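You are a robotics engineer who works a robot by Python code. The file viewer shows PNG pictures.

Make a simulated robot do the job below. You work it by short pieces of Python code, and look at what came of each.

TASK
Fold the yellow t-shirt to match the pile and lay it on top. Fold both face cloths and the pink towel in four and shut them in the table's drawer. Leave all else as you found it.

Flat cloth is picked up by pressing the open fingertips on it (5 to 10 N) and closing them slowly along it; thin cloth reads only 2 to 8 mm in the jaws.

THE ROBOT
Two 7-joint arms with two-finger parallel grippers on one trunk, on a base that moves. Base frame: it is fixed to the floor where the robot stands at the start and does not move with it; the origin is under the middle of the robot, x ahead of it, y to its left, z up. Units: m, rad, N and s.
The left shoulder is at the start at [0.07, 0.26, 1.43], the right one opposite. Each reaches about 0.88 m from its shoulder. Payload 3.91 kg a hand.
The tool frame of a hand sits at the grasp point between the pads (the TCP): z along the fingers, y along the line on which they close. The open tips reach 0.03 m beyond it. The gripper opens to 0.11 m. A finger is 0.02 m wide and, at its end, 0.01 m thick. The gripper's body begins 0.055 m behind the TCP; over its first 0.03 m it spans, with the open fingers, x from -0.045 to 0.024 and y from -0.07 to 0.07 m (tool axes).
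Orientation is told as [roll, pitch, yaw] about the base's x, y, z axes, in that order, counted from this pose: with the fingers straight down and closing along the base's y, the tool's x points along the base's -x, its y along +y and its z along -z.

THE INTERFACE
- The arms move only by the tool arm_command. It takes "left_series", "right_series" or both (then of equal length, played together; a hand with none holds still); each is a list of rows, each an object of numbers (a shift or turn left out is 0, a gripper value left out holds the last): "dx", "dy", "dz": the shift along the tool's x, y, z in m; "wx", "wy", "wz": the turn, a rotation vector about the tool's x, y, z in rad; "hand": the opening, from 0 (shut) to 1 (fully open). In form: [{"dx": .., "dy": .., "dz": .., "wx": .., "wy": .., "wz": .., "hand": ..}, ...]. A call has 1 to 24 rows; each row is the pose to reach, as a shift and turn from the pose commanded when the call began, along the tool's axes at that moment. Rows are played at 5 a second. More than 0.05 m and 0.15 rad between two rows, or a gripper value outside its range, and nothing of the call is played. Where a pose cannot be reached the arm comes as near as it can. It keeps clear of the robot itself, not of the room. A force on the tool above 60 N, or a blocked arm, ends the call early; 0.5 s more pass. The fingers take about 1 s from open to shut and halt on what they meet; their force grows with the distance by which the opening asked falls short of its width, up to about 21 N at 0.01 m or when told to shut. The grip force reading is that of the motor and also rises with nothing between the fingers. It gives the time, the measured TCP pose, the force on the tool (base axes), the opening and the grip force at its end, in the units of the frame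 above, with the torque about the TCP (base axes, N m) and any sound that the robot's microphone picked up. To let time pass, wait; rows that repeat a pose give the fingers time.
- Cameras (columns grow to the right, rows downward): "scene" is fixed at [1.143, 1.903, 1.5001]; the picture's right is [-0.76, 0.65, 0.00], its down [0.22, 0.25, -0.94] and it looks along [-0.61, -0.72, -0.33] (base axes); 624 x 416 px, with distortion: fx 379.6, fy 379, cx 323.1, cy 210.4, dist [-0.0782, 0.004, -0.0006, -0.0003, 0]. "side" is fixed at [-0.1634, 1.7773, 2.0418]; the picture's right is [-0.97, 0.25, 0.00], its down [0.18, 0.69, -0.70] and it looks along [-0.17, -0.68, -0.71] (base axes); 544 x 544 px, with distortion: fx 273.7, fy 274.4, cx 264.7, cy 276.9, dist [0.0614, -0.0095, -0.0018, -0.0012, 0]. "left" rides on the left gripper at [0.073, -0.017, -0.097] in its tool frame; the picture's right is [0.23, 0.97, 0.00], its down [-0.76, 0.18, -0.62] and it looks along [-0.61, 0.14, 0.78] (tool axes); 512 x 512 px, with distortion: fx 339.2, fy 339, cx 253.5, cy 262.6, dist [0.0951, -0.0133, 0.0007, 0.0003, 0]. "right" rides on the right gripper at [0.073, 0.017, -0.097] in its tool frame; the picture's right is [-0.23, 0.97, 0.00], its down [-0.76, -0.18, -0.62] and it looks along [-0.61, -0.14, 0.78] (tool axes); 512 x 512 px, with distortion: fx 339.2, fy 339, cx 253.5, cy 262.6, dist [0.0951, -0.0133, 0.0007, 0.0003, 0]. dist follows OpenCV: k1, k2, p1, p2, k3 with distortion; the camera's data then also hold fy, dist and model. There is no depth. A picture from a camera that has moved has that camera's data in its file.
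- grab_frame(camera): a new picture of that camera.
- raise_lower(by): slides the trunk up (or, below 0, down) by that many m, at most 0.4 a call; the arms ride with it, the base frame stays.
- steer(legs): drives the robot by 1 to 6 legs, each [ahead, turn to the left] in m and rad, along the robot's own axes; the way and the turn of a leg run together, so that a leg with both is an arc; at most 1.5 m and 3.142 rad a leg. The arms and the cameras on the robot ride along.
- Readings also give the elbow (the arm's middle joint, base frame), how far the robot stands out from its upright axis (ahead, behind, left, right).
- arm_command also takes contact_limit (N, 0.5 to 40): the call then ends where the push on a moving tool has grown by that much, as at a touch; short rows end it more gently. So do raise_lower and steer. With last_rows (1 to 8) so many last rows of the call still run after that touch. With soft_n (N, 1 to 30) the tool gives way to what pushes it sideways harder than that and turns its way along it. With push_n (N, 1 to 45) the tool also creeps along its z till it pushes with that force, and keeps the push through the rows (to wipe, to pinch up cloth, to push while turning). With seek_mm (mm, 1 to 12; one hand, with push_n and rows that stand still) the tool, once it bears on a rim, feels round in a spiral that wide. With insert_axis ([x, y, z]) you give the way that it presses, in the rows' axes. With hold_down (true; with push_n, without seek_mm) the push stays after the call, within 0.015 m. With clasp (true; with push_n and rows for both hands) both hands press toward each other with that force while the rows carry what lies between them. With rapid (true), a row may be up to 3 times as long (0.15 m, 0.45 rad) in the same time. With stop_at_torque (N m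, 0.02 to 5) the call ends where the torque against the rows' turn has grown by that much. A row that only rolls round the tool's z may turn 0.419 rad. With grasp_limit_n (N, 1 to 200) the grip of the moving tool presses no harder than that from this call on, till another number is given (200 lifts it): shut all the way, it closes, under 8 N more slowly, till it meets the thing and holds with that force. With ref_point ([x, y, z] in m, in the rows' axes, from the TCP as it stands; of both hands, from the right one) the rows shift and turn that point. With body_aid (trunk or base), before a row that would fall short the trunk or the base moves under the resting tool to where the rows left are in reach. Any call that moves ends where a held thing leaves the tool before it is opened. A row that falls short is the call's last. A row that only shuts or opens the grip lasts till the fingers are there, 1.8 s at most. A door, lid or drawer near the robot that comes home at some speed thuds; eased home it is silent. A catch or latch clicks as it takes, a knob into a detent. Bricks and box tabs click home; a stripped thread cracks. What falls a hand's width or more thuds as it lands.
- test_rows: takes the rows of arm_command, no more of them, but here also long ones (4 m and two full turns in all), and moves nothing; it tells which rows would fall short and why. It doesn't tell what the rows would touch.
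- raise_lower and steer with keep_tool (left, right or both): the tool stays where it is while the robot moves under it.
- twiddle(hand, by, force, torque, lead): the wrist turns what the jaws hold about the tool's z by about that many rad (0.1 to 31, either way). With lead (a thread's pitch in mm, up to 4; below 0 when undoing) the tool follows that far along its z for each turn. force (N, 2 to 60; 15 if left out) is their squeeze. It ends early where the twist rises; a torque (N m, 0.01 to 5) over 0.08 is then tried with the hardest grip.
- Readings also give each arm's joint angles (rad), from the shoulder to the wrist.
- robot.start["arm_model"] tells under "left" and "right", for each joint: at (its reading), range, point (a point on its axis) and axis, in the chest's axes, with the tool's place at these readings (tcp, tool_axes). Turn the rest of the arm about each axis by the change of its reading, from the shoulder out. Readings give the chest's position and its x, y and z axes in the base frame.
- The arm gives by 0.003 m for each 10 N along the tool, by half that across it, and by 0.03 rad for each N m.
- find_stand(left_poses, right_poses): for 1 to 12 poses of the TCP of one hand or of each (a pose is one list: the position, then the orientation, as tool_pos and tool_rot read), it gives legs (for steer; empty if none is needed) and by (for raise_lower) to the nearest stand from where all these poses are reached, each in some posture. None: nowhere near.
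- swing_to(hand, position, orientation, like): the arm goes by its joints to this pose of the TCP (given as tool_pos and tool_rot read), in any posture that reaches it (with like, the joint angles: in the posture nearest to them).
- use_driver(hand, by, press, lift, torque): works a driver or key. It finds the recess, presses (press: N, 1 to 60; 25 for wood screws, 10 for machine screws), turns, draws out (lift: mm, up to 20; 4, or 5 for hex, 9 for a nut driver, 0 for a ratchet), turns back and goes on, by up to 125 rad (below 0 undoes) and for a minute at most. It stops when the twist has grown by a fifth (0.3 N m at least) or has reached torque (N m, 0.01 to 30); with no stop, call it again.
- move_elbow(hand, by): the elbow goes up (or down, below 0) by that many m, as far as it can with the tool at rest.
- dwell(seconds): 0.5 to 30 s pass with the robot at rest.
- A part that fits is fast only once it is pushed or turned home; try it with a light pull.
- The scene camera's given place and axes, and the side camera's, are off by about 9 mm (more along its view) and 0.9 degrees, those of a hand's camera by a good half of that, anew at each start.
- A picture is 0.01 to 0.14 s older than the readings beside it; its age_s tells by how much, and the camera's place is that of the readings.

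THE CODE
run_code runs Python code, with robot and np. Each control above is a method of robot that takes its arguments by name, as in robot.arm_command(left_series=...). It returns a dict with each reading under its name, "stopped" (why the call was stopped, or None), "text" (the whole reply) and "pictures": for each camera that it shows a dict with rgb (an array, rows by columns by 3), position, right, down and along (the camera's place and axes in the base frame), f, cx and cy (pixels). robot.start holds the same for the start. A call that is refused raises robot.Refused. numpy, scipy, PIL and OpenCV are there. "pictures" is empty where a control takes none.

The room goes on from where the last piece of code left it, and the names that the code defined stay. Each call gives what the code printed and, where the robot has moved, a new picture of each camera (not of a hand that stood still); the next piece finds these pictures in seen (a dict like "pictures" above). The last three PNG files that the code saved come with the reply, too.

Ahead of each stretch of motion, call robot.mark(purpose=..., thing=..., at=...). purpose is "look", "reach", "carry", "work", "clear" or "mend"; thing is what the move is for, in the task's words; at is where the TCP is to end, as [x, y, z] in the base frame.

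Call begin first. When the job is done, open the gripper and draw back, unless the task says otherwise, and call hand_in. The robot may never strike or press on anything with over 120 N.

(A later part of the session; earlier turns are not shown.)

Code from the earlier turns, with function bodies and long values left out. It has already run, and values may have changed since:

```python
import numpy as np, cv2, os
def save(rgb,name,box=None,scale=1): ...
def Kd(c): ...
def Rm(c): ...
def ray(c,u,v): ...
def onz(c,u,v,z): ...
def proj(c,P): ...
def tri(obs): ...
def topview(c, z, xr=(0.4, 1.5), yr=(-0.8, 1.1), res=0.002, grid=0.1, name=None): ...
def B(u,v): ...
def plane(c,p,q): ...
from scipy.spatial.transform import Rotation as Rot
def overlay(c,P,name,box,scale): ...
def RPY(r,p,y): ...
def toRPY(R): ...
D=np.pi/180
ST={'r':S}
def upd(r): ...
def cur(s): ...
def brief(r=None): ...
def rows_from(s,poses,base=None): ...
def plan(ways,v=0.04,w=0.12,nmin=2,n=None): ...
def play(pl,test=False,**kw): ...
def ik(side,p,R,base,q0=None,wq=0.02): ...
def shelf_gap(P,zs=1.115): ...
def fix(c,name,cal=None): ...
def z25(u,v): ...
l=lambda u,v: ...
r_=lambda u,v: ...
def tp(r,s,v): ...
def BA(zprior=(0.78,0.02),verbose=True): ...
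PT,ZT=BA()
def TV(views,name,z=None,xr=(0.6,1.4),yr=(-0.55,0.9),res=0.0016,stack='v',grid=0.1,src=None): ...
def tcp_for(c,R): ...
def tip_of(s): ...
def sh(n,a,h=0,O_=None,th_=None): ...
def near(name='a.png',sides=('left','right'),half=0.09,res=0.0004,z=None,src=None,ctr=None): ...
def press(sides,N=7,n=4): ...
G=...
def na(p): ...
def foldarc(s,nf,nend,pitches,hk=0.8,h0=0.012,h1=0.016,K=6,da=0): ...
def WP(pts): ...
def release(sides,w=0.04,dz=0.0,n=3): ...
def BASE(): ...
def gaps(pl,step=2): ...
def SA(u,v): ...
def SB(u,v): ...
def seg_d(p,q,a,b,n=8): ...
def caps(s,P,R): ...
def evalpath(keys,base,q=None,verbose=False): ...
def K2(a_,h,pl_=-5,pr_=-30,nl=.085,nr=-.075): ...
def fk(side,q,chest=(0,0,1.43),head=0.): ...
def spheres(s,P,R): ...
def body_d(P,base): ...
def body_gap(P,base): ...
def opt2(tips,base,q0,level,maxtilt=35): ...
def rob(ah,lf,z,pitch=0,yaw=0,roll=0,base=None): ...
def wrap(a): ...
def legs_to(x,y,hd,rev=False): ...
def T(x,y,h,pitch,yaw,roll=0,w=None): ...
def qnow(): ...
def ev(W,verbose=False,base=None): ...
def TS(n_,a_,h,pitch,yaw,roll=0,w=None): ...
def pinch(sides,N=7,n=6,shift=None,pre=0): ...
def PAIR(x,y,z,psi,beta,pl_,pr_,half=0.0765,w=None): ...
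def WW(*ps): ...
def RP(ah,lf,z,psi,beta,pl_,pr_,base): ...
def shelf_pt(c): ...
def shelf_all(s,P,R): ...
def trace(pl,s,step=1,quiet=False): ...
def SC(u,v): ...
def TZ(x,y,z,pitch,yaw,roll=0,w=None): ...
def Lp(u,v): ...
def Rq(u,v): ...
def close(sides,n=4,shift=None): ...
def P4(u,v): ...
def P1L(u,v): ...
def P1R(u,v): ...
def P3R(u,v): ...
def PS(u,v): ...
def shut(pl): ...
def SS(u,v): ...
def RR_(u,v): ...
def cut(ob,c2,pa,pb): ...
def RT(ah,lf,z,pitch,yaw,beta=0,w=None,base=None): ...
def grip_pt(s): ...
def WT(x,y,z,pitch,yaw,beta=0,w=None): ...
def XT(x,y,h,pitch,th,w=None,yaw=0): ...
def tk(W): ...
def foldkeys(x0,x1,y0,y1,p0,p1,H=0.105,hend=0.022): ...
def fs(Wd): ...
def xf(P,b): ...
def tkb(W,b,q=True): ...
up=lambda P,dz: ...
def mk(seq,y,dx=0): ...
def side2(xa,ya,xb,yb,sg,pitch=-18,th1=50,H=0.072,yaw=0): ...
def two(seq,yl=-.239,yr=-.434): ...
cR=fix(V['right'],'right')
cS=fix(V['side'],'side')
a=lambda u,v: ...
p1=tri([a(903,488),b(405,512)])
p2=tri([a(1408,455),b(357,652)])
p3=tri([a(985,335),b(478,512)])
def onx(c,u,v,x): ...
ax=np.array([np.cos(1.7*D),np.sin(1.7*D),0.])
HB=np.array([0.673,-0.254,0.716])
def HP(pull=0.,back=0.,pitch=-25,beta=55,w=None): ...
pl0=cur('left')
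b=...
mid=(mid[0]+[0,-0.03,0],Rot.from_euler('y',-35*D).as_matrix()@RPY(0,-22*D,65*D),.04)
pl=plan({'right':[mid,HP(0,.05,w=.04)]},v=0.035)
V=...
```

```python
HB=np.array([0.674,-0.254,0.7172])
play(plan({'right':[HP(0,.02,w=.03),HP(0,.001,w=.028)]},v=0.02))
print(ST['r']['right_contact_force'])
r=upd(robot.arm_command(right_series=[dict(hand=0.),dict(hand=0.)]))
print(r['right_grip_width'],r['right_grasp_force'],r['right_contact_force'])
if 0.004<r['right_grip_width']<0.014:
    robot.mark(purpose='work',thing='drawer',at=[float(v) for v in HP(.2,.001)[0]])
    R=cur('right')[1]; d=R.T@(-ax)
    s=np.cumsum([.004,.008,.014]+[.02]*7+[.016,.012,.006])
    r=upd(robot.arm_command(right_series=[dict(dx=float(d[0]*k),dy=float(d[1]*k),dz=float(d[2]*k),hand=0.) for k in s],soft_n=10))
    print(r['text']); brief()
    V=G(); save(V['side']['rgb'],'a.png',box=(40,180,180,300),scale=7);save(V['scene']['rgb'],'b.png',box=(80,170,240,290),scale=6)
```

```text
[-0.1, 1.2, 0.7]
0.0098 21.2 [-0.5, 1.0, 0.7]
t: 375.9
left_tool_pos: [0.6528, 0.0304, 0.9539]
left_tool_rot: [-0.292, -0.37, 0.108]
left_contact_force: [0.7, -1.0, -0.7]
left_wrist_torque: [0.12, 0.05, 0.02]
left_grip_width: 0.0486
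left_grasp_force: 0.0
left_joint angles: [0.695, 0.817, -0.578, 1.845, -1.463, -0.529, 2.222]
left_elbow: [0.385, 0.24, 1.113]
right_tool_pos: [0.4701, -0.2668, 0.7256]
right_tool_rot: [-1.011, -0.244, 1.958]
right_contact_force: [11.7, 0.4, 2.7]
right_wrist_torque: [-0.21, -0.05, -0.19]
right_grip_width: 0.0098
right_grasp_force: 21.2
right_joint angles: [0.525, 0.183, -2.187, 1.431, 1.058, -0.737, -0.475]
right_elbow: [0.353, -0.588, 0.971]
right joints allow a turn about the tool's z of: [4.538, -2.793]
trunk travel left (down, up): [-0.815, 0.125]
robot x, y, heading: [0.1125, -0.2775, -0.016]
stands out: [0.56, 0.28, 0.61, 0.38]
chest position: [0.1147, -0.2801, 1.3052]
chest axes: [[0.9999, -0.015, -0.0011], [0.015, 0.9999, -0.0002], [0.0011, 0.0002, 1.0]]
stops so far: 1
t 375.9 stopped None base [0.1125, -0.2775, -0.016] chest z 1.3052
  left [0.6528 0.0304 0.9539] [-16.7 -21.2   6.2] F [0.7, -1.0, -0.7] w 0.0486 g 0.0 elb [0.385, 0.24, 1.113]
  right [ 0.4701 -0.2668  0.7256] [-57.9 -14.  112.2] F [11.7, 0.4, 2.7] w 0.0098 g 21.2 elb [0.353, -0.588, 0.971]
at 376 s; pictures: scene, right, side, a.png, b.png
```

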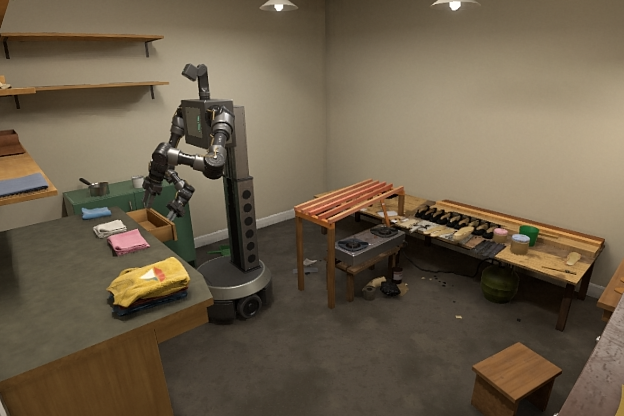

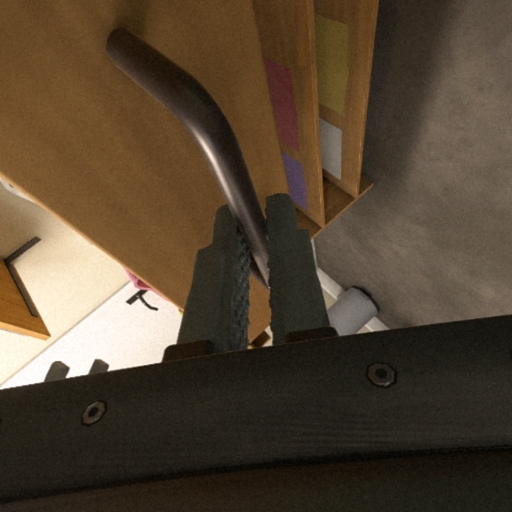

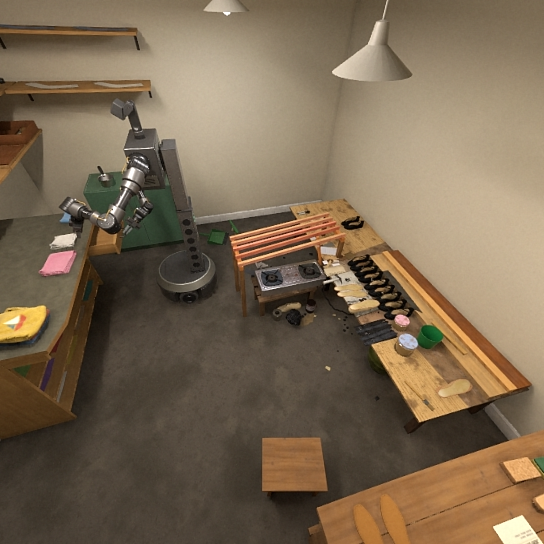

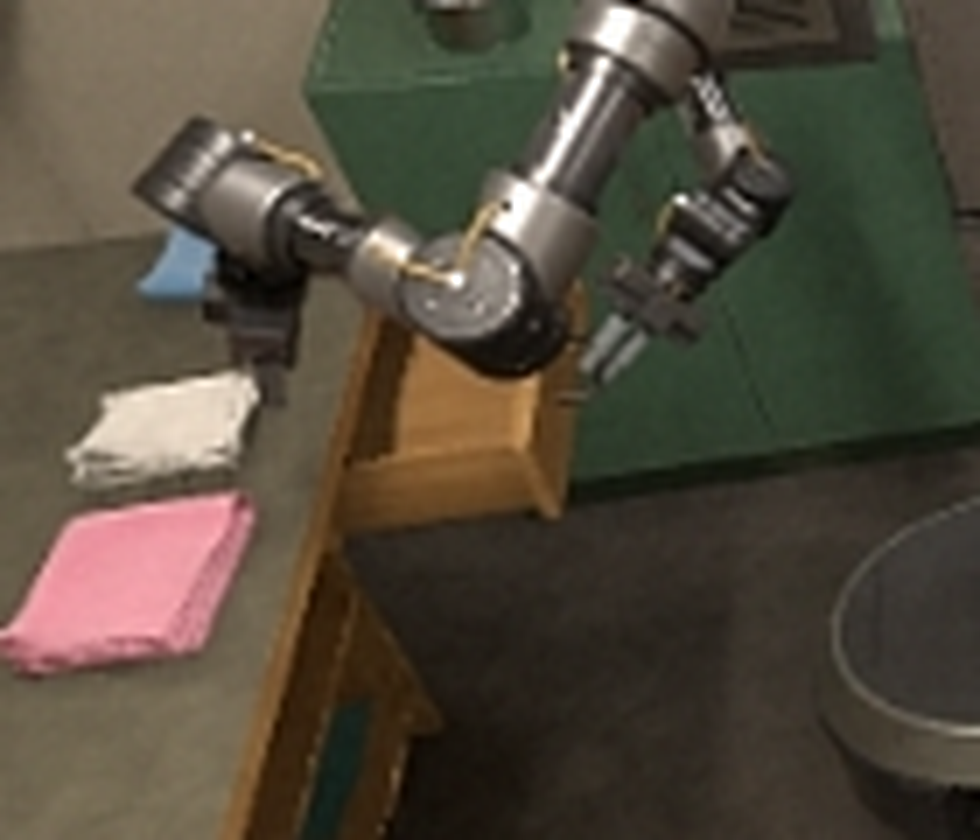

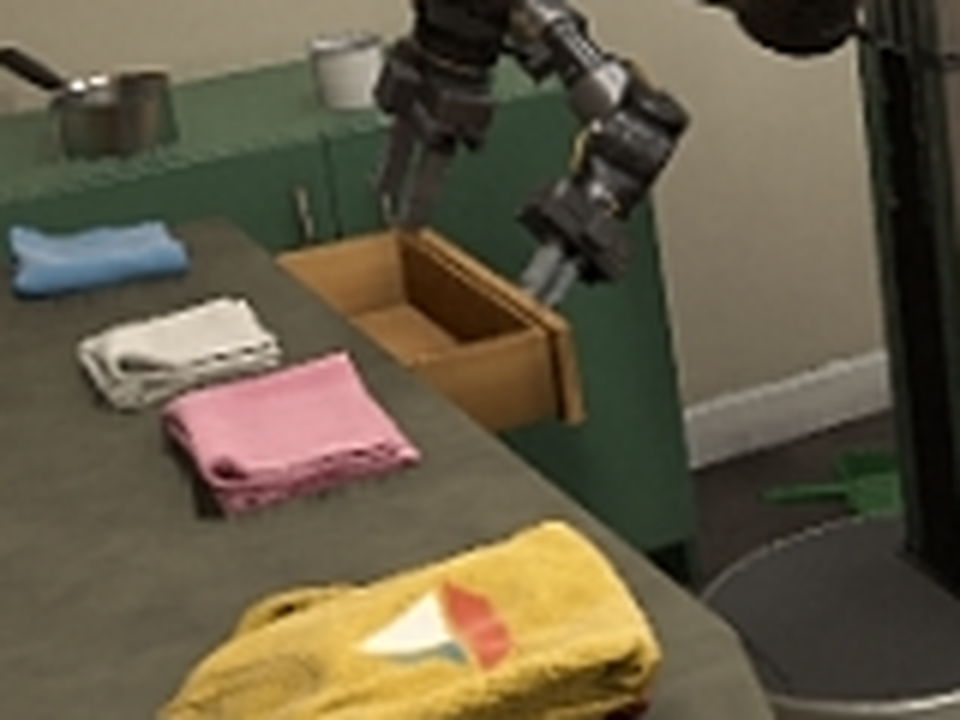

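```python
R=cur('right')[1]; d=R.T@(-ax)
s=np.cumsum([.005]+[.01]*14+[.005])
rows=[dict(dx=float(d[0]*k),dy=float(d[1]*k),dz=float(d[2]*k),hand=0.) for k in s]
t=robot.test_rows(right_series=rows)['text'];print(t)
if 'every row' in t:
    robot.mark(purpose='work',thing='drawer',at=[float(v) for v in cur('right')[0]-ax*0.15])
    r=upd(robot.arm_command(right_series=rows,contact_limit=10,soft_n=10))
    brief()
    V=G(); save(V['side']['rgb'],'a.png',box=(40,180,180,300),scale=7);save(V['scene']['rgb'],'b.png',box=(80,170,240,290),scale=6)
```

```text
every row is in reach
t 381.3 stopped stopped in row 13 (right hand): the force on the tool changed by as much as was asked; the commanded pose now lies on the row's line, as far along as the tool got base [0.112, -0.2775, -0.016] chest z 1.3051
  left [0.6499 0.0301 0.9554] [-16.7 -21.4   6.2] F [1.3, -1.0, -0.9] w 0.0486 g 0.1 elb [0.385, 0.24, 1.113]
  right [ 0.3572 -0.2704  0.7279] [-58.4 -13.9 112.3] F [-2.1, -1.0, 4.5] w 0.0098 g 21.3 elb [0.271, -0.582, 0.9389]
at 381 s; pictures: scene, right, side, a.png, b.png
```

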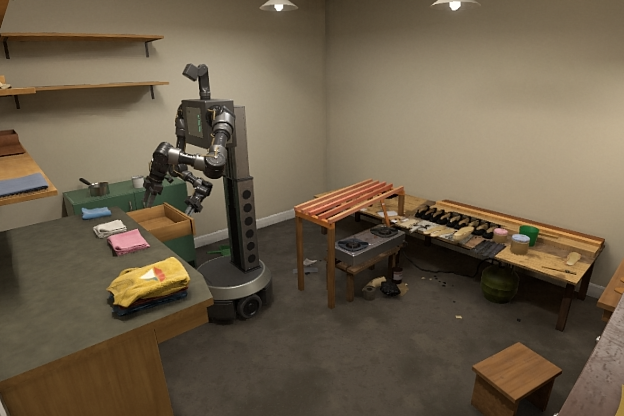

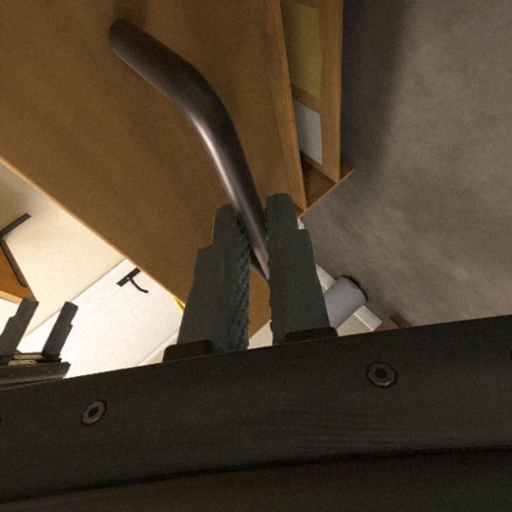

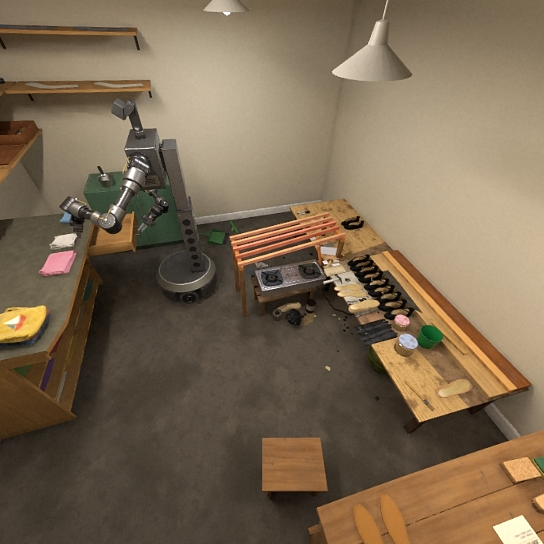

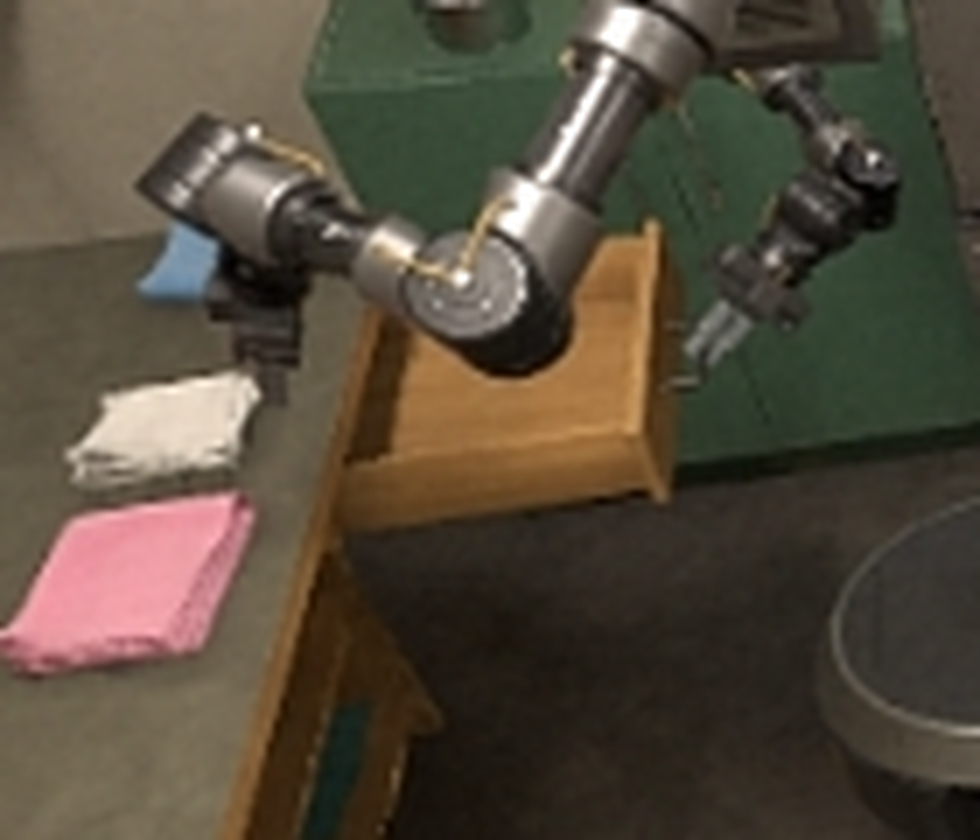

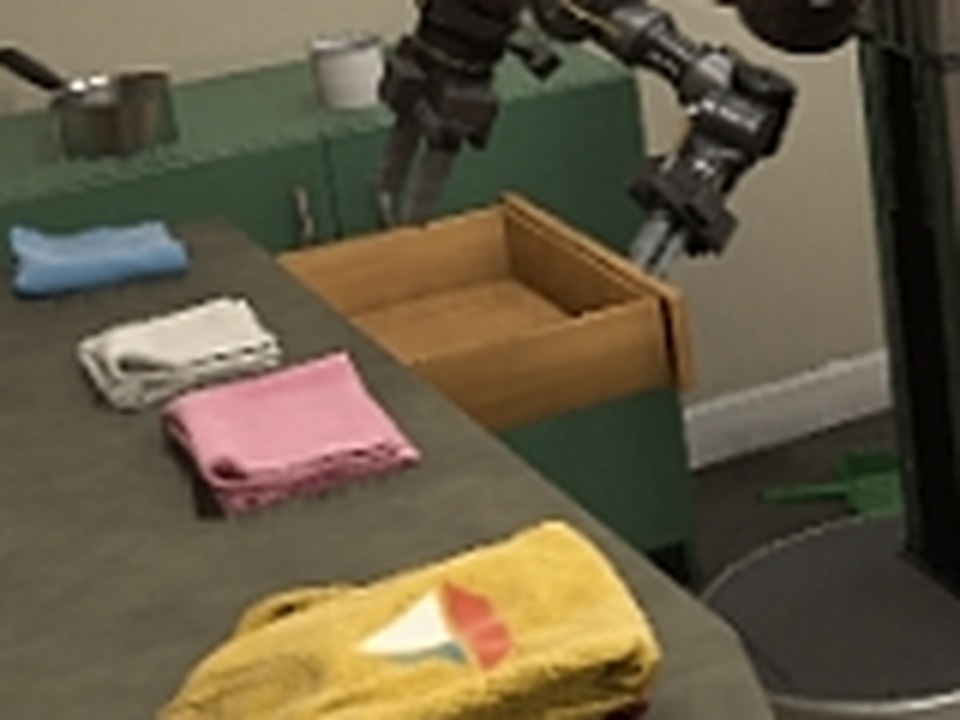

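```python
cS=fix(V['side'],'side');cC=fix(V['scene'],'scene')
a=lambda u,v:(cC,80+u/6-.42,170+v/6-.42); b=lambda u,v:(cS,40+u/7-.43,180+v/7-.43)
for n,A_,B_ in (('front top right',(510,194),(652,221)),('front top left',(680,292),(648,428)),('front bottom left',(692,388),(667,500)),('inner top right',(503,207),(640,238)),('floor right',(510,277),(637,303)),('inner top left',(655,295),(628,428))):
    p,e=tri([a(*A_),b(*B_)]);print(n,p.round(3),e)
for z in (0.755,0.765):
    print(z,'itr',onz(*b(640,238),z).round(3),'itl',onz(*b(628,428),z).round(3),'left wall',onz(*b(400,460),z).round(3))
for z in (0.665,0.675,0.685):
    print(z,'floor',onz(*b(637,303),z).round(3),onz(*a(510,277),z).round(3))
V=G('left'); TV(['left'],'a.png',z=ZT+.02,xr=(0.65,1.0),yr=(-0.25,0.3),res=0.0007,src=V,grid=0.05)
```

```text
front top right [ 0.423 -0.469  0.767] [0.0004, 0.0004]
front top left [ 0.402 -0.065  0.761] [0.0031, 0.0031]
front bottom left [ 0.409 -0.051  0.672] [0.0009, 0.0009]
inner top right [ 0.438 -0.447  0.76 ] [0.0008, 0.0008]
floor right [ 0.456 -0.401  0.701] [0.0008, 0.0008]
inner top left [ 0.423 -0.072  0.761] [0.0041, 0.0041]
0.755 itr [ 0.44  -0.455  0.755] itl [ 0.422 -0.074  0.755] left wall [ 0.641 -0.068  0.755]
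0.765 itr [ 0.435 -0.438  0.765] itl [ 0.418 -0.059  0.765] left wall [ 0.635 -0.054  0.765]
0.665 floor [ 0.473 -0.46   0.665] [ 0.426 -0.501  0.665]
0.675 floor [ 0.469 -0.444  0.675] [ 0.435 -0.473  0.675]
0.685 floor [ 0.464 -0.428  0.685] [ 0.443 -0.444  0.685]
at 381 s; pictures: a.png
```

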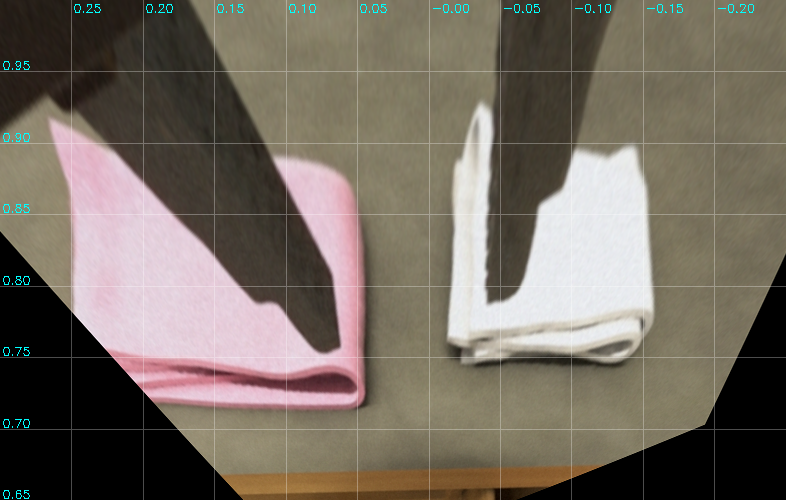

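```python
FL=0.683-ZT; pp=-15
def carry(s,x,y,L,xd,yd,xe,push=None):
    sg=1 if s=='left' else -1
    up_=[XT(x,y+sg*.01,.05,pp,sg*8),XT(x-.01,y+sg*.02,L*.7,pp,sg*4),XT(x-.03,y+sg*.02,L+.025,pp,0,None,-sg*10)]
    over=[XT((x+xd)/2-.03,(y+yd)/2,L+.035,pp,0,None,-sg*50),XT(xd,yd,L+.0,pp,0,None,-sg*88.3 if s=='left' else 91.7)]
    yw=-88.3 if s=='left' else 91.7
    down=[XT(xd,yd,FL+L+.012,pp,sg*4,None,yw),XT(xd-.35*(xd-xe),yd-.001,FL+.66*L,pp,sg*8,None,yw),XT(xd-.7*(xd-xe),yd-.003,FL+.38*L,pp,sg*5,None,yw),XT(xe,yd-.004,FL+.027,pp,0,None,yw)]
    return up_,over,down
uB,oB,dB=carry('right',.83,-.362,.11,.64,-.345,.535)
uW,oW,dW=carry('left',.825,-.118,.11,.60,-.345,.485)
uT,oT,dT=carry('left',.803,.088,.17,.645,-.16,.495)
pB=[XT(.632,-.345,FL+.012,pp,-20,None,91.7)]
gB=[XT(.83,-.35,.06,pp,-8),XT(.83,-.35,.008,pp,-8)];gW=[XT(.825,-.13,.06,pp,8),XT(.825,-.13,.008,pp,8)];gT=[XT(.803,.075,.06,pp,8),XT(.803,.075,.008,pp,8)]
out=[HP(.305,.045,w=.03),(HP(.305,.05)[0]+[0,-.02,.08],Rot.from_euler('y',-40*D).as_matrix()@RPY(0,-22*D,75*D),.04),T(.52,-.36,.06,-25,35,w=.05)]
print('out',tkb({'right':out},BASE()))
for b in [(0.21,-0.279,-0.016,1.305),(0.21,-0.279,-0.016,1.36),(0.25,-0.28,-0.016,1.36),(0.25,-0.28,-0.016,1.40)]:
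    print(np.round(b,2))
    o=[(p,R,None) for p,R,h in out]
    r_=robot.test_rows(right_series=rows_from('right',o+xf(gB+uB+oB+dB+pB,b)));print('  B',r_['text'][:150])
    print('  W',tkb({'left':gW+uW+oW+dW},b));print('  T',tkb({'left':gT+uT+oT+dT},b))
```

```text
out right hand would fall short: row 3 (row 3: the arm would meet the robot's body)
[ 0.21 -0.28 -0.02  1.3 ]
  B right hand would fall short: row 3, 4, 5, 6, 7, 8, 9, 10, 11, 12, 13, 14, 15 (row 3: the arm would meet the robot's body; short by 0.087 m and 0.401 r
  W every row is in reach
  T every row is in reach
[ 0.21 -0.28 -0.02  1.36]
  B right hand would fall short: row 3, 4, 5, 6, 7, 8, 9, 10, 11, 12 (row 3: the arm would meet the robot's body; short by 0.087 m and 0.401 rad; another 
  W every row is in reach
  T every row is in reach
[ 0.25 -0.28 -0.02  1.36]
  B right hand would fall short: row 3, 4, 5, 6, 7, 8, 9, 10, 11, 12 (row 3: the arm would meet the robot's body; short by 0.087 m and 0.401 rad; another 
  W left hand would fall short: row 11 (row 11: the arm would meet the other arm)
  T every row is in reach
[ 0.25 -0.28 -0.02  1.4 ]
  B right hand would fall short: row 3, 4, 5, 6, 7, 8, 9, 10, 11 (row 3: the arm would meet the robot's body; short by 0.087 m and 0.401 rad; another post
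  W left hand would fall short: row 10, 11 (row 10: the arm would meet the other arm)
  T every row is in reach
at 381 s; pictures: scene, side
```

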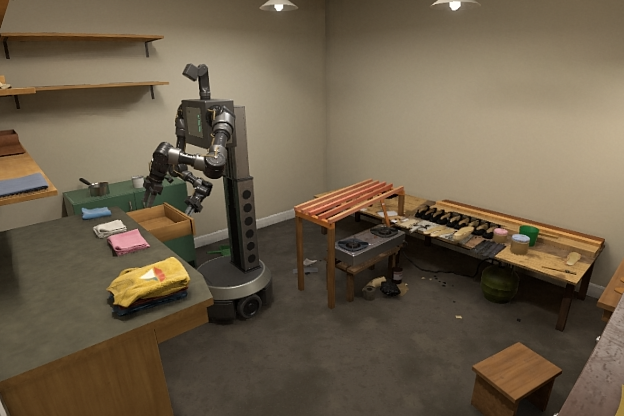

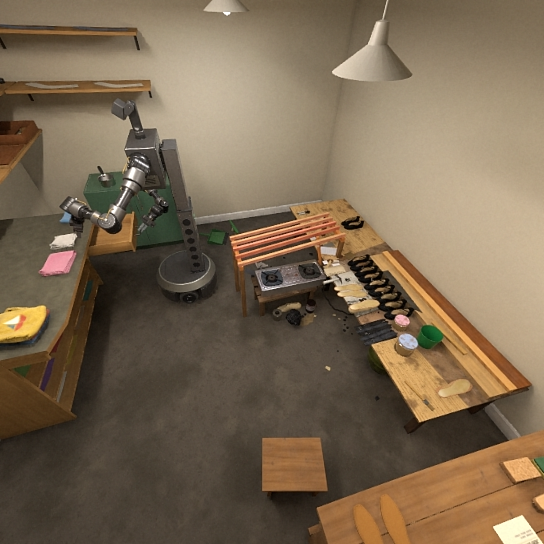

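```python
print(qnow())
h1=HP(.305,.045,w=.03)
def Rb(beta,pitch,yaw): return Rot.from_euler('y',-beta*D).as_matrix()@RPY(0,pitch*D,yaw*D)
cands={
 'a':[h1,(np.array([.36,-.31,.83]),Rb(50,-22,75),.04),(np.array([.52,-.35,.88]),Rb(35,-15,45),.05),(np.array([.66,-.35,.92]),Rb(22,0,0),.05)],
 'b':[h1,(np.array([.35,-.33,.82]),Rb(55,-15,60),.04),(np.array([.46,-.38,.87]),Rb(50,-5,25),.05),(np.array([.64,-.36,.92]),Rb(30,0,0),.05)],
 'c':[h1,(np.array([.35,-.31,.83]),Rb(55,-25,90),.04),(np.array([.55,-.33,.87]),Rb(45,-25,80),.05),(np.array([.66,-.35,.92]),Rb(22,0,0),.05)],
 'd':[h1,(np.array([.34,-.36,.81]),Rb(45,-25,70),.04),(np.array([.46,-.44,.86]),Rb(30,-15,40),.05),(np.array([.64,-.38,.92]),Rb(25,0,0),.05)],
 'e':[h1,(np.array([.34,-.31,.81]),Rb(55,-10,40),.04),(np.array([.46,-.35,.86]),Rb(50,0,0),.05),(np.array([.64,-.36,.92]),Rb(28,0,0),.05)],
}
b=(0.21,-0.279,-0.016,1.305)
for k,o in cands.items():
    o=[(p,R,None) for p,R,h in o]
    print(k,robot.test_rows(right_series=rows_from('right',o+xf(gB+uB+oB+dB+pB,b)))['text'][:170])
    print('   ',play(plan({'right':o}),test=True)['text'][:0])
```

```text
{'left': [0.695, 0.817, -0.578, 1.847, -1.463, -0.529, 2.222], 'right': [0.298, 0.169, -2.224, 1.482, 1.36, -0.649, -0.791]}
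a right hand would fall short: row 4, 5, 6, 7, 8, 9, 10, 11, 12, 14, 15, 16 (row 4: the arm would meet the robot's body; short by 0.108 m and 0.681 rad; another posture of 
right hand would fall short: row 14, 15, 16, 17, 18, 19, 20 (row 14: the arm would meet the robot's body; short by 0.021 m and 0.122 rad; another posture of the arm reaches the last pose; with body_aid the robot looks for a place from which the rows are in reach)
    
b right hand would fall short: row 4, 5, 6, 7, 8, 9, 10, 11, 12, 14, 15, 16 (row 4: the arm would meet the robot's body; short by 0.113 m and 0.367 rad; another posture of 
right hand would fall short: row 17, 18, 19, 20 (row 17: the arm would meet the robot's body; short by 0.032 m and 0.105 rad; another posture of the arm reaches the last pose; with body_aid the robot looks for a place from which the rows are in reach)
    
c right hand would fall short: row 9, 10, 11, 12, 13, 14, 15, 16 (row 9: the arm would meet the robot's body; short by 0.031 m and 0.087 rad; another posture of the arm rea
every row is in reach
    
d right hand would fall short: row 4, 5, 6, 7, 8, 9, 10, 11, 12, 13, 14, 15, 16 (row 4: the arm would meet the robot's body; short by 0.138 m and 0.541 rad; another posture
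right hand would fall short: row 15, 16, 17, 18, 19, 20 (row 15: the arm would meet the robot's body; short by 0.017 m and 0.07 rad; another posture of the arm reaches the last pose; with body_aid the robot looks for a place from which the rows are in reach)
    
e right hand would fall short: row 2, 4, 5, 6, 7, 8, 9, 10, 11, 12, 14, 15, 16 (row 2: the arm would meet the robot's body; short by 0.014 m and 0.209 rad; another posture 
right hand would fall short: row 9, 10, 11, 20, 21, 22, 23, 24 (row 9: the arm would meet the robot's body; short by 0.009 m and 0.14 rad; another posture of the arm reaches the last pose; with body_aid the robot looks for a place from which the rows are in reach)
at 381 s; pictures: scene, side
```

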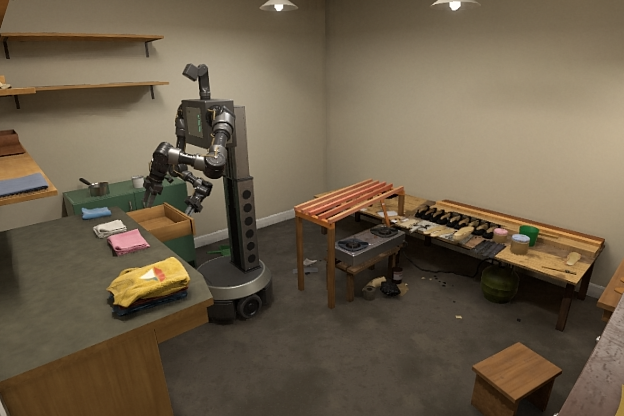

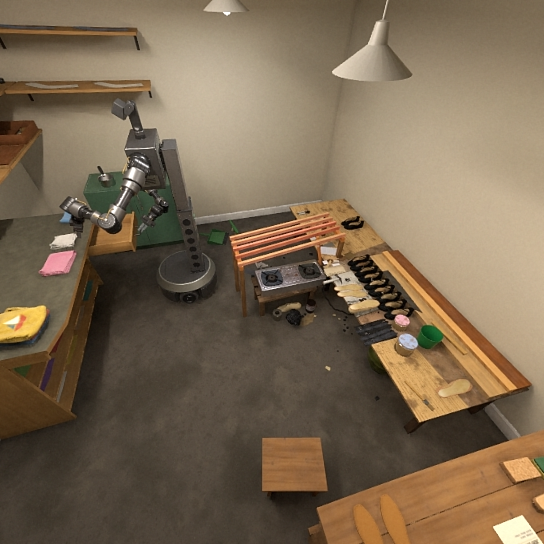

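```python
R=cur('right')[1];p=cur('right')[0]
o=[(p-0.04*R[:,2],R,.03),(np.array([.345,-.31,.83]),Rb(55,-25,90),.04),(np.array([.55,-.33,.87]),Rb(45,-25,80),.05),(np.array([.64,-.35,.92]),Rb(22,0,0),.055)]
pl=plan({'right':o})
if 'every row' in play(pl,test=True)['text']:
    robot.mark(purpose='clear',thing='drawer',at=[float(v) for v in o[1][0]])
    release(['right'],w=0.028,n=3)
    pl=plan({'right':o}); 
    robot.mark(purpose='reach',thing='blue face cloth',at=[0.83,-0.35,0.84])
    play(pl); brief(); print(qnow())
    V=G(); TV(['right'],'a.png',z=0.683,xr=(0.55,0.85),yr=(-0.55,-0.0),res=0.0008,src=V,grid=0.05)
    TV(['right'],'b.png',z=ZT+.015,xr=(0.68,1.0),yr=(-0.55,-0.0),res=0.0008,src=V,grid=0.05)
```

```text
every row is in reach
t 389.3 stopped None base [0.1125, -0.2775, -0.016] chest z 1.3051
  left [0.652  0.0304 0.9545] [-16.7 -21.3   6.2] F [1.1, -0.9, -0.7] w 0.0486 g 0.0 elb [0.385, 0.24, 1.113]
  right [ 0.64   -0.3503  0.9202] [  0.2 -22.    0. ] F [-0.2, 0.7, 0.2] w 0.0558 g 0.0 elb [0.375, -0.55, 0.98]
{'left': [0.696, 0.817, -0.578, 1.845, -1.464, -0.529, 2.222], 'right': [0.49, 0.079, -0.878, 1.773, 0.599, -1.815, 0.278]}
at 389 s; pictures: scene, right, side, a.png, b.png
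```

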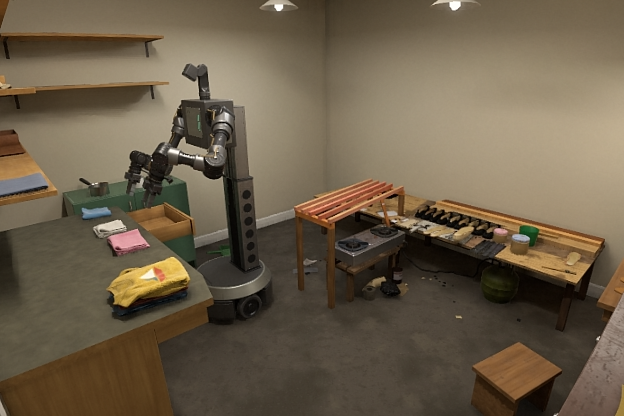

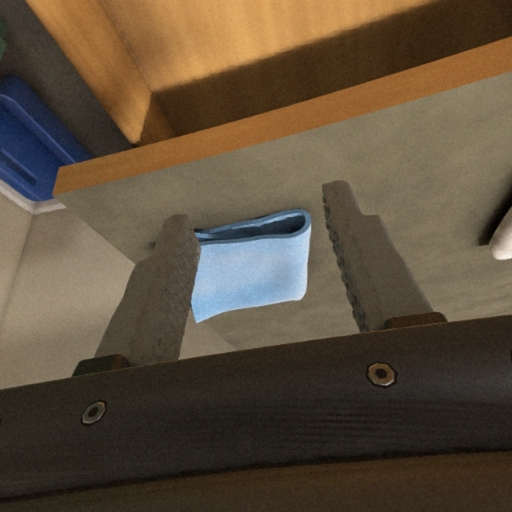

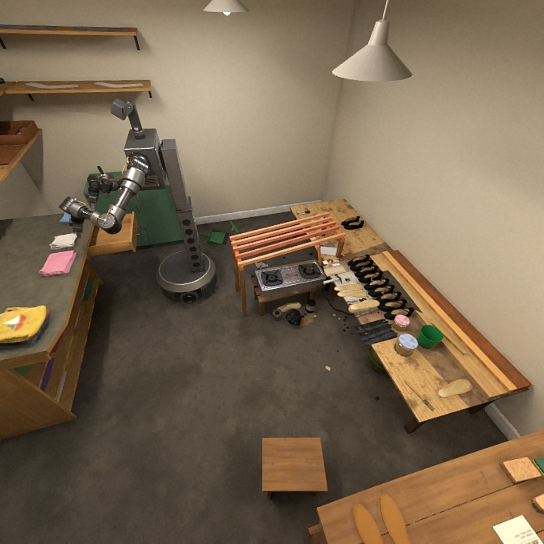

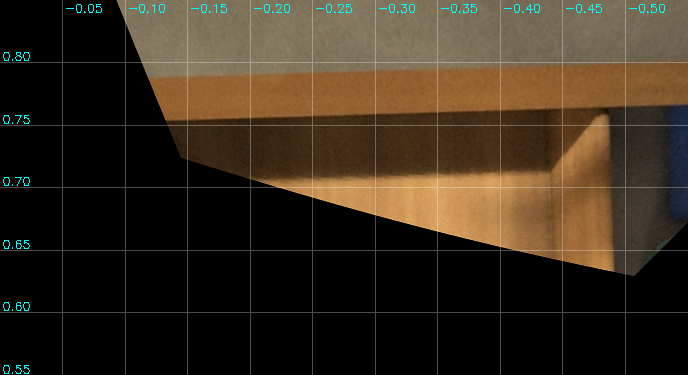

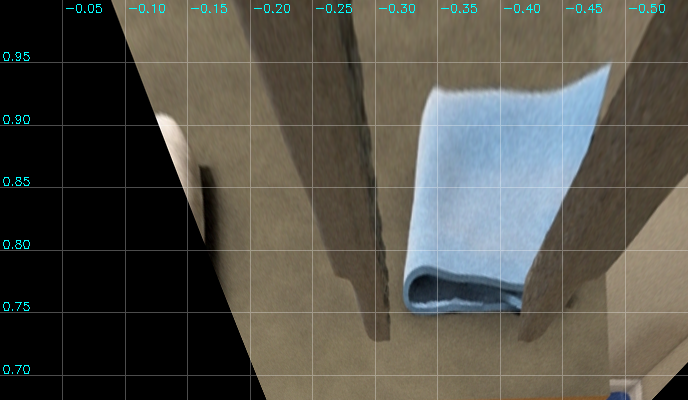

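```python
def carry(s,x,y,L,xd,yd,xe,y0=0):
    sg=1 if s=='left' else -1; yw=-sg*90+1.7
    up_=[XT(x,y+sg*.008,.05,pp,sg*8,None,y0),XT(x-.012,y+sg*.015,L*.75,pp,sg*4,None,y0),XT(x-.04,y+sg*.015,L+.02,pp,0,None,y0-sg*15)]
    over=[XT((x+xd)/2-.03,(y+yd)/2,L+.025,pp,0,None,-sg*55),XT(xd,yd,L-.025,pp,0,None,yw)]
    down=[XT(xd,yd,FL+L+.012,pp,sg*4,None,yw),XT(xd-.35*(xd-xe),yd-.001,FL+.66*L,pp,sg*8,None,yw),XT(xd-.7*(xd-xe),yd-.003,FL+.38*L,pp,sg*5,None,yw),XT(xe,yd-.004,FL+.027,pp,0,None,yw)]
    return up_,over,down
for pp in (-15,-20):
    gB=[XT(.83,-.352,.06,pp,-8,None,-7),XT(.83,-.352,.008,pp,-8,None,-7)]
    uB,oB,dB=carry('right',.83,-.365,.11,.635,-.345,.535,-7);pB=[XT(.632,-.345,FL+.012,pp,-20,None,91.7)]
    for b in [(0.21,-0.279,-0.016,1.305),(0.21,-0.279,-0.016,1.35),(0.24,-0.28,-0.016,1.36),(0.25,-0.28,-0.016,1.39)]:
        print(pp,np.round(b,2),tkb({'right':gB+uB+oB+dB+pB},b))
```

```text
-15 [ 0.21 -0.28 -0.02  1.3 ] right hand would fall short: row 6, 7, 8, 9, 10, 11, 12 (row 6: the arm would meet the robot's body)
-15 [ 0.21 -0.28 -0.02  1.35] right hand would fall short: row 6, 7, 8, 9, 10, 11, 12 (row 6: the arm would meet the robot's body)
-15 [ 0.24 -0.28 -0.02  1.36] right hand would fall short: row 6, 7, 8, 9, 10, 11, 12 (row 6: the arm would meet the robot's body)
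-15 [ 0.25 -0.28 -0.02  1.39] right hand would fall short: row 6, 7, 8, 9, 10, 11, 12 (row 6: the arm would meet the robot's body)
-20 [ 0.21 -0.28 -0.02  1.3 ] right hand would fall short: row 6, 7, 8, 9, 10, 11, 12 (row 6: the arm would meet the robot's body)
-20 [ 0.21 -0.28 -0.02  1.35] right hand would fall short: row 6, 7, 8, 9, 10, 11, 12 (row 6: the arm would meet the robot's body)
-20 [ 0.24 -0.28 -0.02  1.36] right hand would fall short: row 6, 7, 8, 9, 10, 11, 12 (row 6: the arm would meet the robot's body)
-20 [ 0.25 -0.28 -0.02  1.39] right hand would fall short: row 7, 8, 9, 10, 11, 12 (row 7: the arm would meet the robot's body)
at 389 s; pictures: scene, side
```

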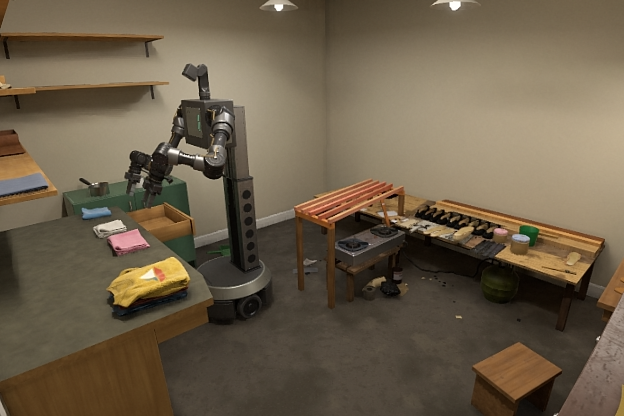

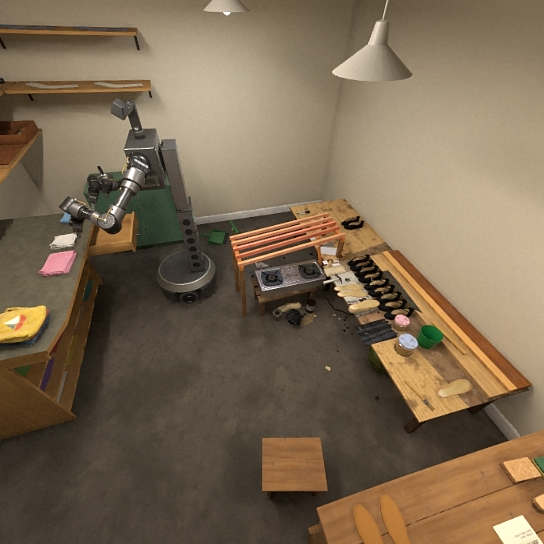

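```python
pp=-15
b=(0.21,-0.279,-0.016,1.35)
gB=[XT(.83,-.352,.06,pp,-8,None,-7),XT(.83,-.352,.008,pp,-8,None,-7)]
uB,oB,dB=carry('right',.83,-.365,.11,.635,-.345,.535,-7)
ev({'right':gB+uB+oB+dB+pB},True,base=b)
print(tkb({'right':gB+uB+oB+dB+pB},b,q=False))
for th in (-15,-25):
  for p2 in (-15,-25):
    o2=[XT(.72,-.355,.135,p2,th,None,55),XT(.635,-.345,.085,p2,th,None,91.7)]
    d2=[XT(.635,-.345,FL+.122,p2,th,None,91.7),XT(.59,-.346,FL+.065,p2,th,None,91.7),XT(.545,-.348,FL+.015,p2,th,None,91.7),XT(.632,-.345,FL+.012,p2,-20,None,91.7)]
    print(th,p2,tkb({'right':gB+uB+o2+d2},b))
print('lean first',tkb({'right':[XT(.78,-.37,.09,-20,20,None,0)]+gB+uB+oB+dB+pB},b))
```

```text
right [ 0.83  -0.348  0.891] 0.0 [ 0.64 -0.16 -0.67  1.05  0.45 -1.56  0.29] [ 0.52 -0.47  1.07]
   right [ 0.83  -0.348  0.839] 0.0 [ 0.63 -0.2  -0.61  0.87  0.39 -1.37  0.32] [ 0.51 -0.45  1.07]
   right [ 0.83  -0.369  0.881] 0.0 [ 0.62 -0.13 -0.63  1.08  0.41 -1.54  0.29] [ 0.51 -0.48  1.06]
   right [ 0.818 -0.378  0.914] 0.0 [ 0.57 -0.08 -0.6   1.29  0.42 -1.66  0.25] [ 0.5  -0.5   1.05]
   right [ 0.79  -0.38   0.962] 0.0 [ 0.49 -0.08 -0.47  1.57  0.33 -1.8   0.  ] [ 0.48 -0.5   1.03]
   right [ 0.702 -0.355  0.967] 0.0 [ 0.28 -0.2  -0.3   1.84  0.15 -1.96 -0.77] [ 0.41 -0.46  1.  ]
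   right [ 0.635 -0.345  0.917] 0.0 [ 0.11 -0.29 -0.19  1.87 -0.   -1.98 -1.39] [ 0.35 -0.43  0.99]
   right [ 0.633 -0.345  0.836] 0.0 [ 0.02 -0.26 -0.17  1.71 -0.02 -1.68 -1.44] [ 0.32 -0.44  0.99]
   right [ 0.596 -0.346  0.786] 0.0 [-0.11 -0.23 -0.19  1.7  -0.04 -1.46 -1.45] [ 0.27 -0.45  0.98]
   right [ 0.562 -0.348  0.756] 0.0 [-0.17 -0.22 -0.18  1.66 -0.04 -1.41 -1.46] [ 0.24 -0.45  0.98]
   right [ 0.535 -0.349  0.741] 0.0 [-0.2  -0.23 -0.16  1.63 -0.05 -1.45 -1.46] [ 0.24 -0.45  0.98]
   right [ 0.622 -0.348  0.724] 0.0 [-0.11 -0.25  0.    1.46 -0.26 -1.03 -1.5 ] [ 0.27 -0.45  0.98]
right hand would fall short: row 6, 7, 8, 9, 10, 11, 12 (row 6: the arm would meet the robot's body; short by 0.074 m and 0.663 rad; another posture of the arm reaches the last pose; with body_aid the robot looks for a place from which the rows are in reach)
-15 -15 right hand would fall short: row 6, 7, 8 (row 6: the arm would meet the robot's body)
-15 -25 right hand would fall short: row 7, 8, 9, 10, 11 (row 7: the arm would meet the robot's body)
-25 -15 every row is in reach
-25 -25 right hand would fall short: row 7, 8, 9, 10, 11 (row 7: the arm would meet the robot's body)
lean first right hand would fall short: row 1, 2, 6, 7, 8, 9, 10, 11, 12, 13 (row 1: the arm would meet the robot's body)
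at 389 s; pictures: scene, side
```

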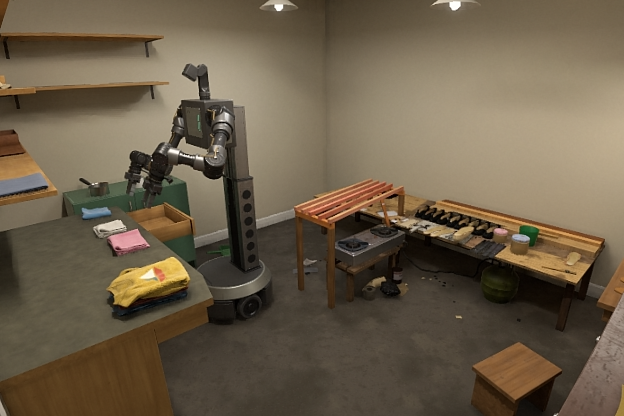

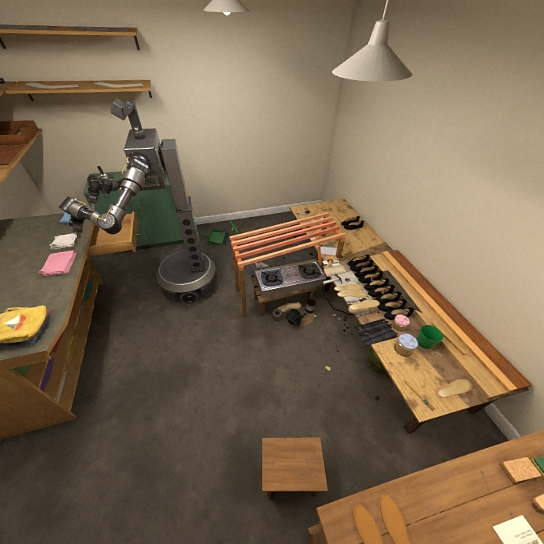

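```python
yw=91.7
def blue(th):
    u=[XT(.83,-.373,.05,pp,-10,None,-7),XT(.82,-.38,.085,pp,-12,None,-7),XT(.79,-.38,.125,pp,th,None,10)]
    o=[XT(.715,-.36,.13,pp,th,None,55),XT(.645,-.345,.085,pp,th,None,yw)]
    d=[XT(.645,-.345,FL+.122,pp,th,None,yw),XT(.60,-.346,FL+.068,pp,-15,None,yw),XT(.55,-.348,FL+.015,pp,-12,None,yw)]
    return u,o,d,[XT(.632,-.345,FL+.012,pp,-16,None,yw)]
for b in [(0.21,-0.279,-0.016,1.35),(0.23,-0.279,-0.016,1.38),(0.25,-0.28,-0.016,1.40),(0.26,-0.28,-0.016,1.42)]:
    for th in (-18,-25):
        print(np.round(b,2),th,tkb({'right':gB+sum(blue(th),[])},b))
    uW,oW,dW=carry('left',.825,-.118,.11,.60,-.345,.485);uT,oT,dT=carry('left',.803,.088,.17,.645,-.16,.495)
    park=[T(.70,-.62,.10,-30,10)]
    print('  W',tkb({'left':gW+uW+oW+dW,'right':park},b));print('  T',tkb({'left':gT+uT+oT+dT,'right':park},b))
```

```text
[ 0.21 -0.28 -0.02  1.35] -18 right hand would fall short: row 6, 7, 8, 9, 10, 11 (row 6: the arm would meet the robot's body)
[ 0.21 -0.28 -0.02  1.35] -25 every row is in reach
  W every row is in reach
  T every row is in reach
[ 0.23 -0.28 -0.02  1.38] -18 right hand would fall short: row 8, 9, 10, 11 (row 8: the arm would meet the robot's body)
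[ 0.23 -0.28 -0.02  1.38] -25 every row is in reach
  W every row is in reach
  T every row is in reach
[ 0.25 -0.28 -0.02  1.4 ] -18 every row is in reach
[ 0.25 -0.28 -0.02  1.4 ] -25 every row is in reach
  W right hand would fall short: row 1, 2, 3, 4, 5, 6, 7, 8, 9, 10, 11 (row 1: the arm would meet the robot's body)
  T right hand would fall short: row 1, 2, 3, 4, 5, 6, 7, 8, 9, 10, 11 (row 1: the arm would meet the robot's body)
[ 0.26 -0.28 -0.02  1.42] -18 every row is in reach
[ 0.26 -0.28 -0.02  1.42] -25 every row is in reach
  W right hand would fall short: row 1, 2, 3, 4, 5, 6, 7, 8, 9, 10, 11 (row 1: the arm would meet the robot's body)
  T right hand would fall short: row 1, 2, 3, 4, 5, 6, 7, 8, 9, 10, 11 (row 1: the arm would meet the robot's body)
at 389 s; pictures: scene, side
```

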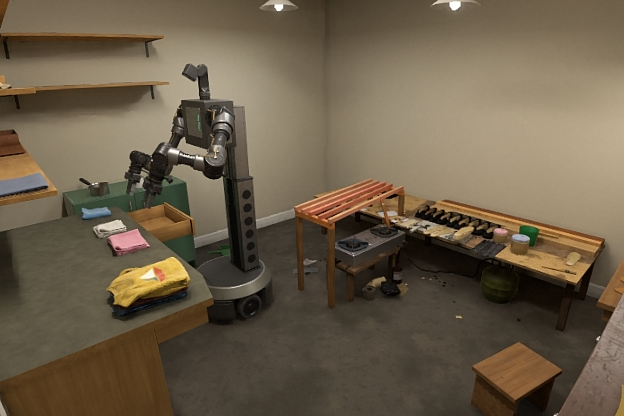

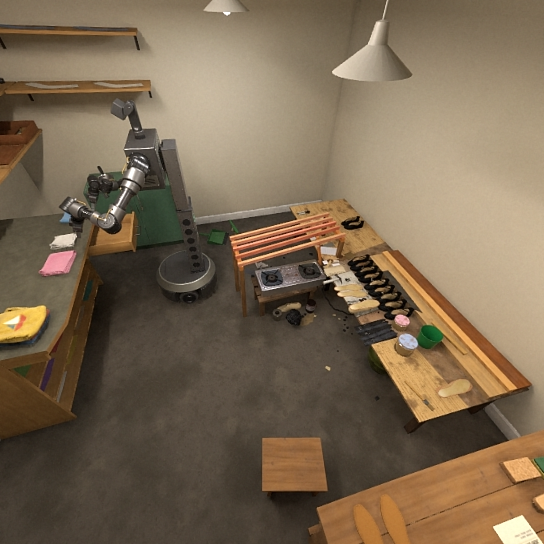

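```python
robot.mark(purpose='reach',thing='blue face cloth',at=[0.83,-0.35,0.84])
upd(robot.steer(legs=[[0.122,0.]]))
upd(robot.raise_lower(by=0.08))
A=[XT(.822,-.352,.085,-17,-6,.055,-6),XT(.83,-.352,.04,pp,-8,.055,-7)]
pl=plan({'right':A},v=0.03)
if tk({'right':A+gB[1:]+sum(blue(-25),[])}):
    play(pl); brief(); print(qnow())
    V=G('right'); near('a.png',('right',),src=V,z=ZT+.015,res=0.0003)
```

```text
every row is in reach
t 393.9 stopped None base [0.2306, -0.2832, -0.018] chest z 1.3851
  left [0.7739 0.0285 1.0344] [-16.7 -21.3   6.2] F [0.9, -1.2, -0.7] w 0.0486 g 0.0 elb [0.507, 0.238, 1.194]
  right [ 0.8299 -0.348   0.8715] [ -8.3 -15.1  -4.9] F [-0.2, 0.5, 0.7] w 0.0558 g 0.2 elb [0.518, -0.462, 1.085]
{'left': [0.696, 0.817, -0.579, 1.845, -1.463, -0.527, 2.222], 'right': [0.557, -0.175, -0.675, 0.997, 0.501, -1.428, 0.265]}
at 394 s; pictures: scene, right, left, side, a.png
```

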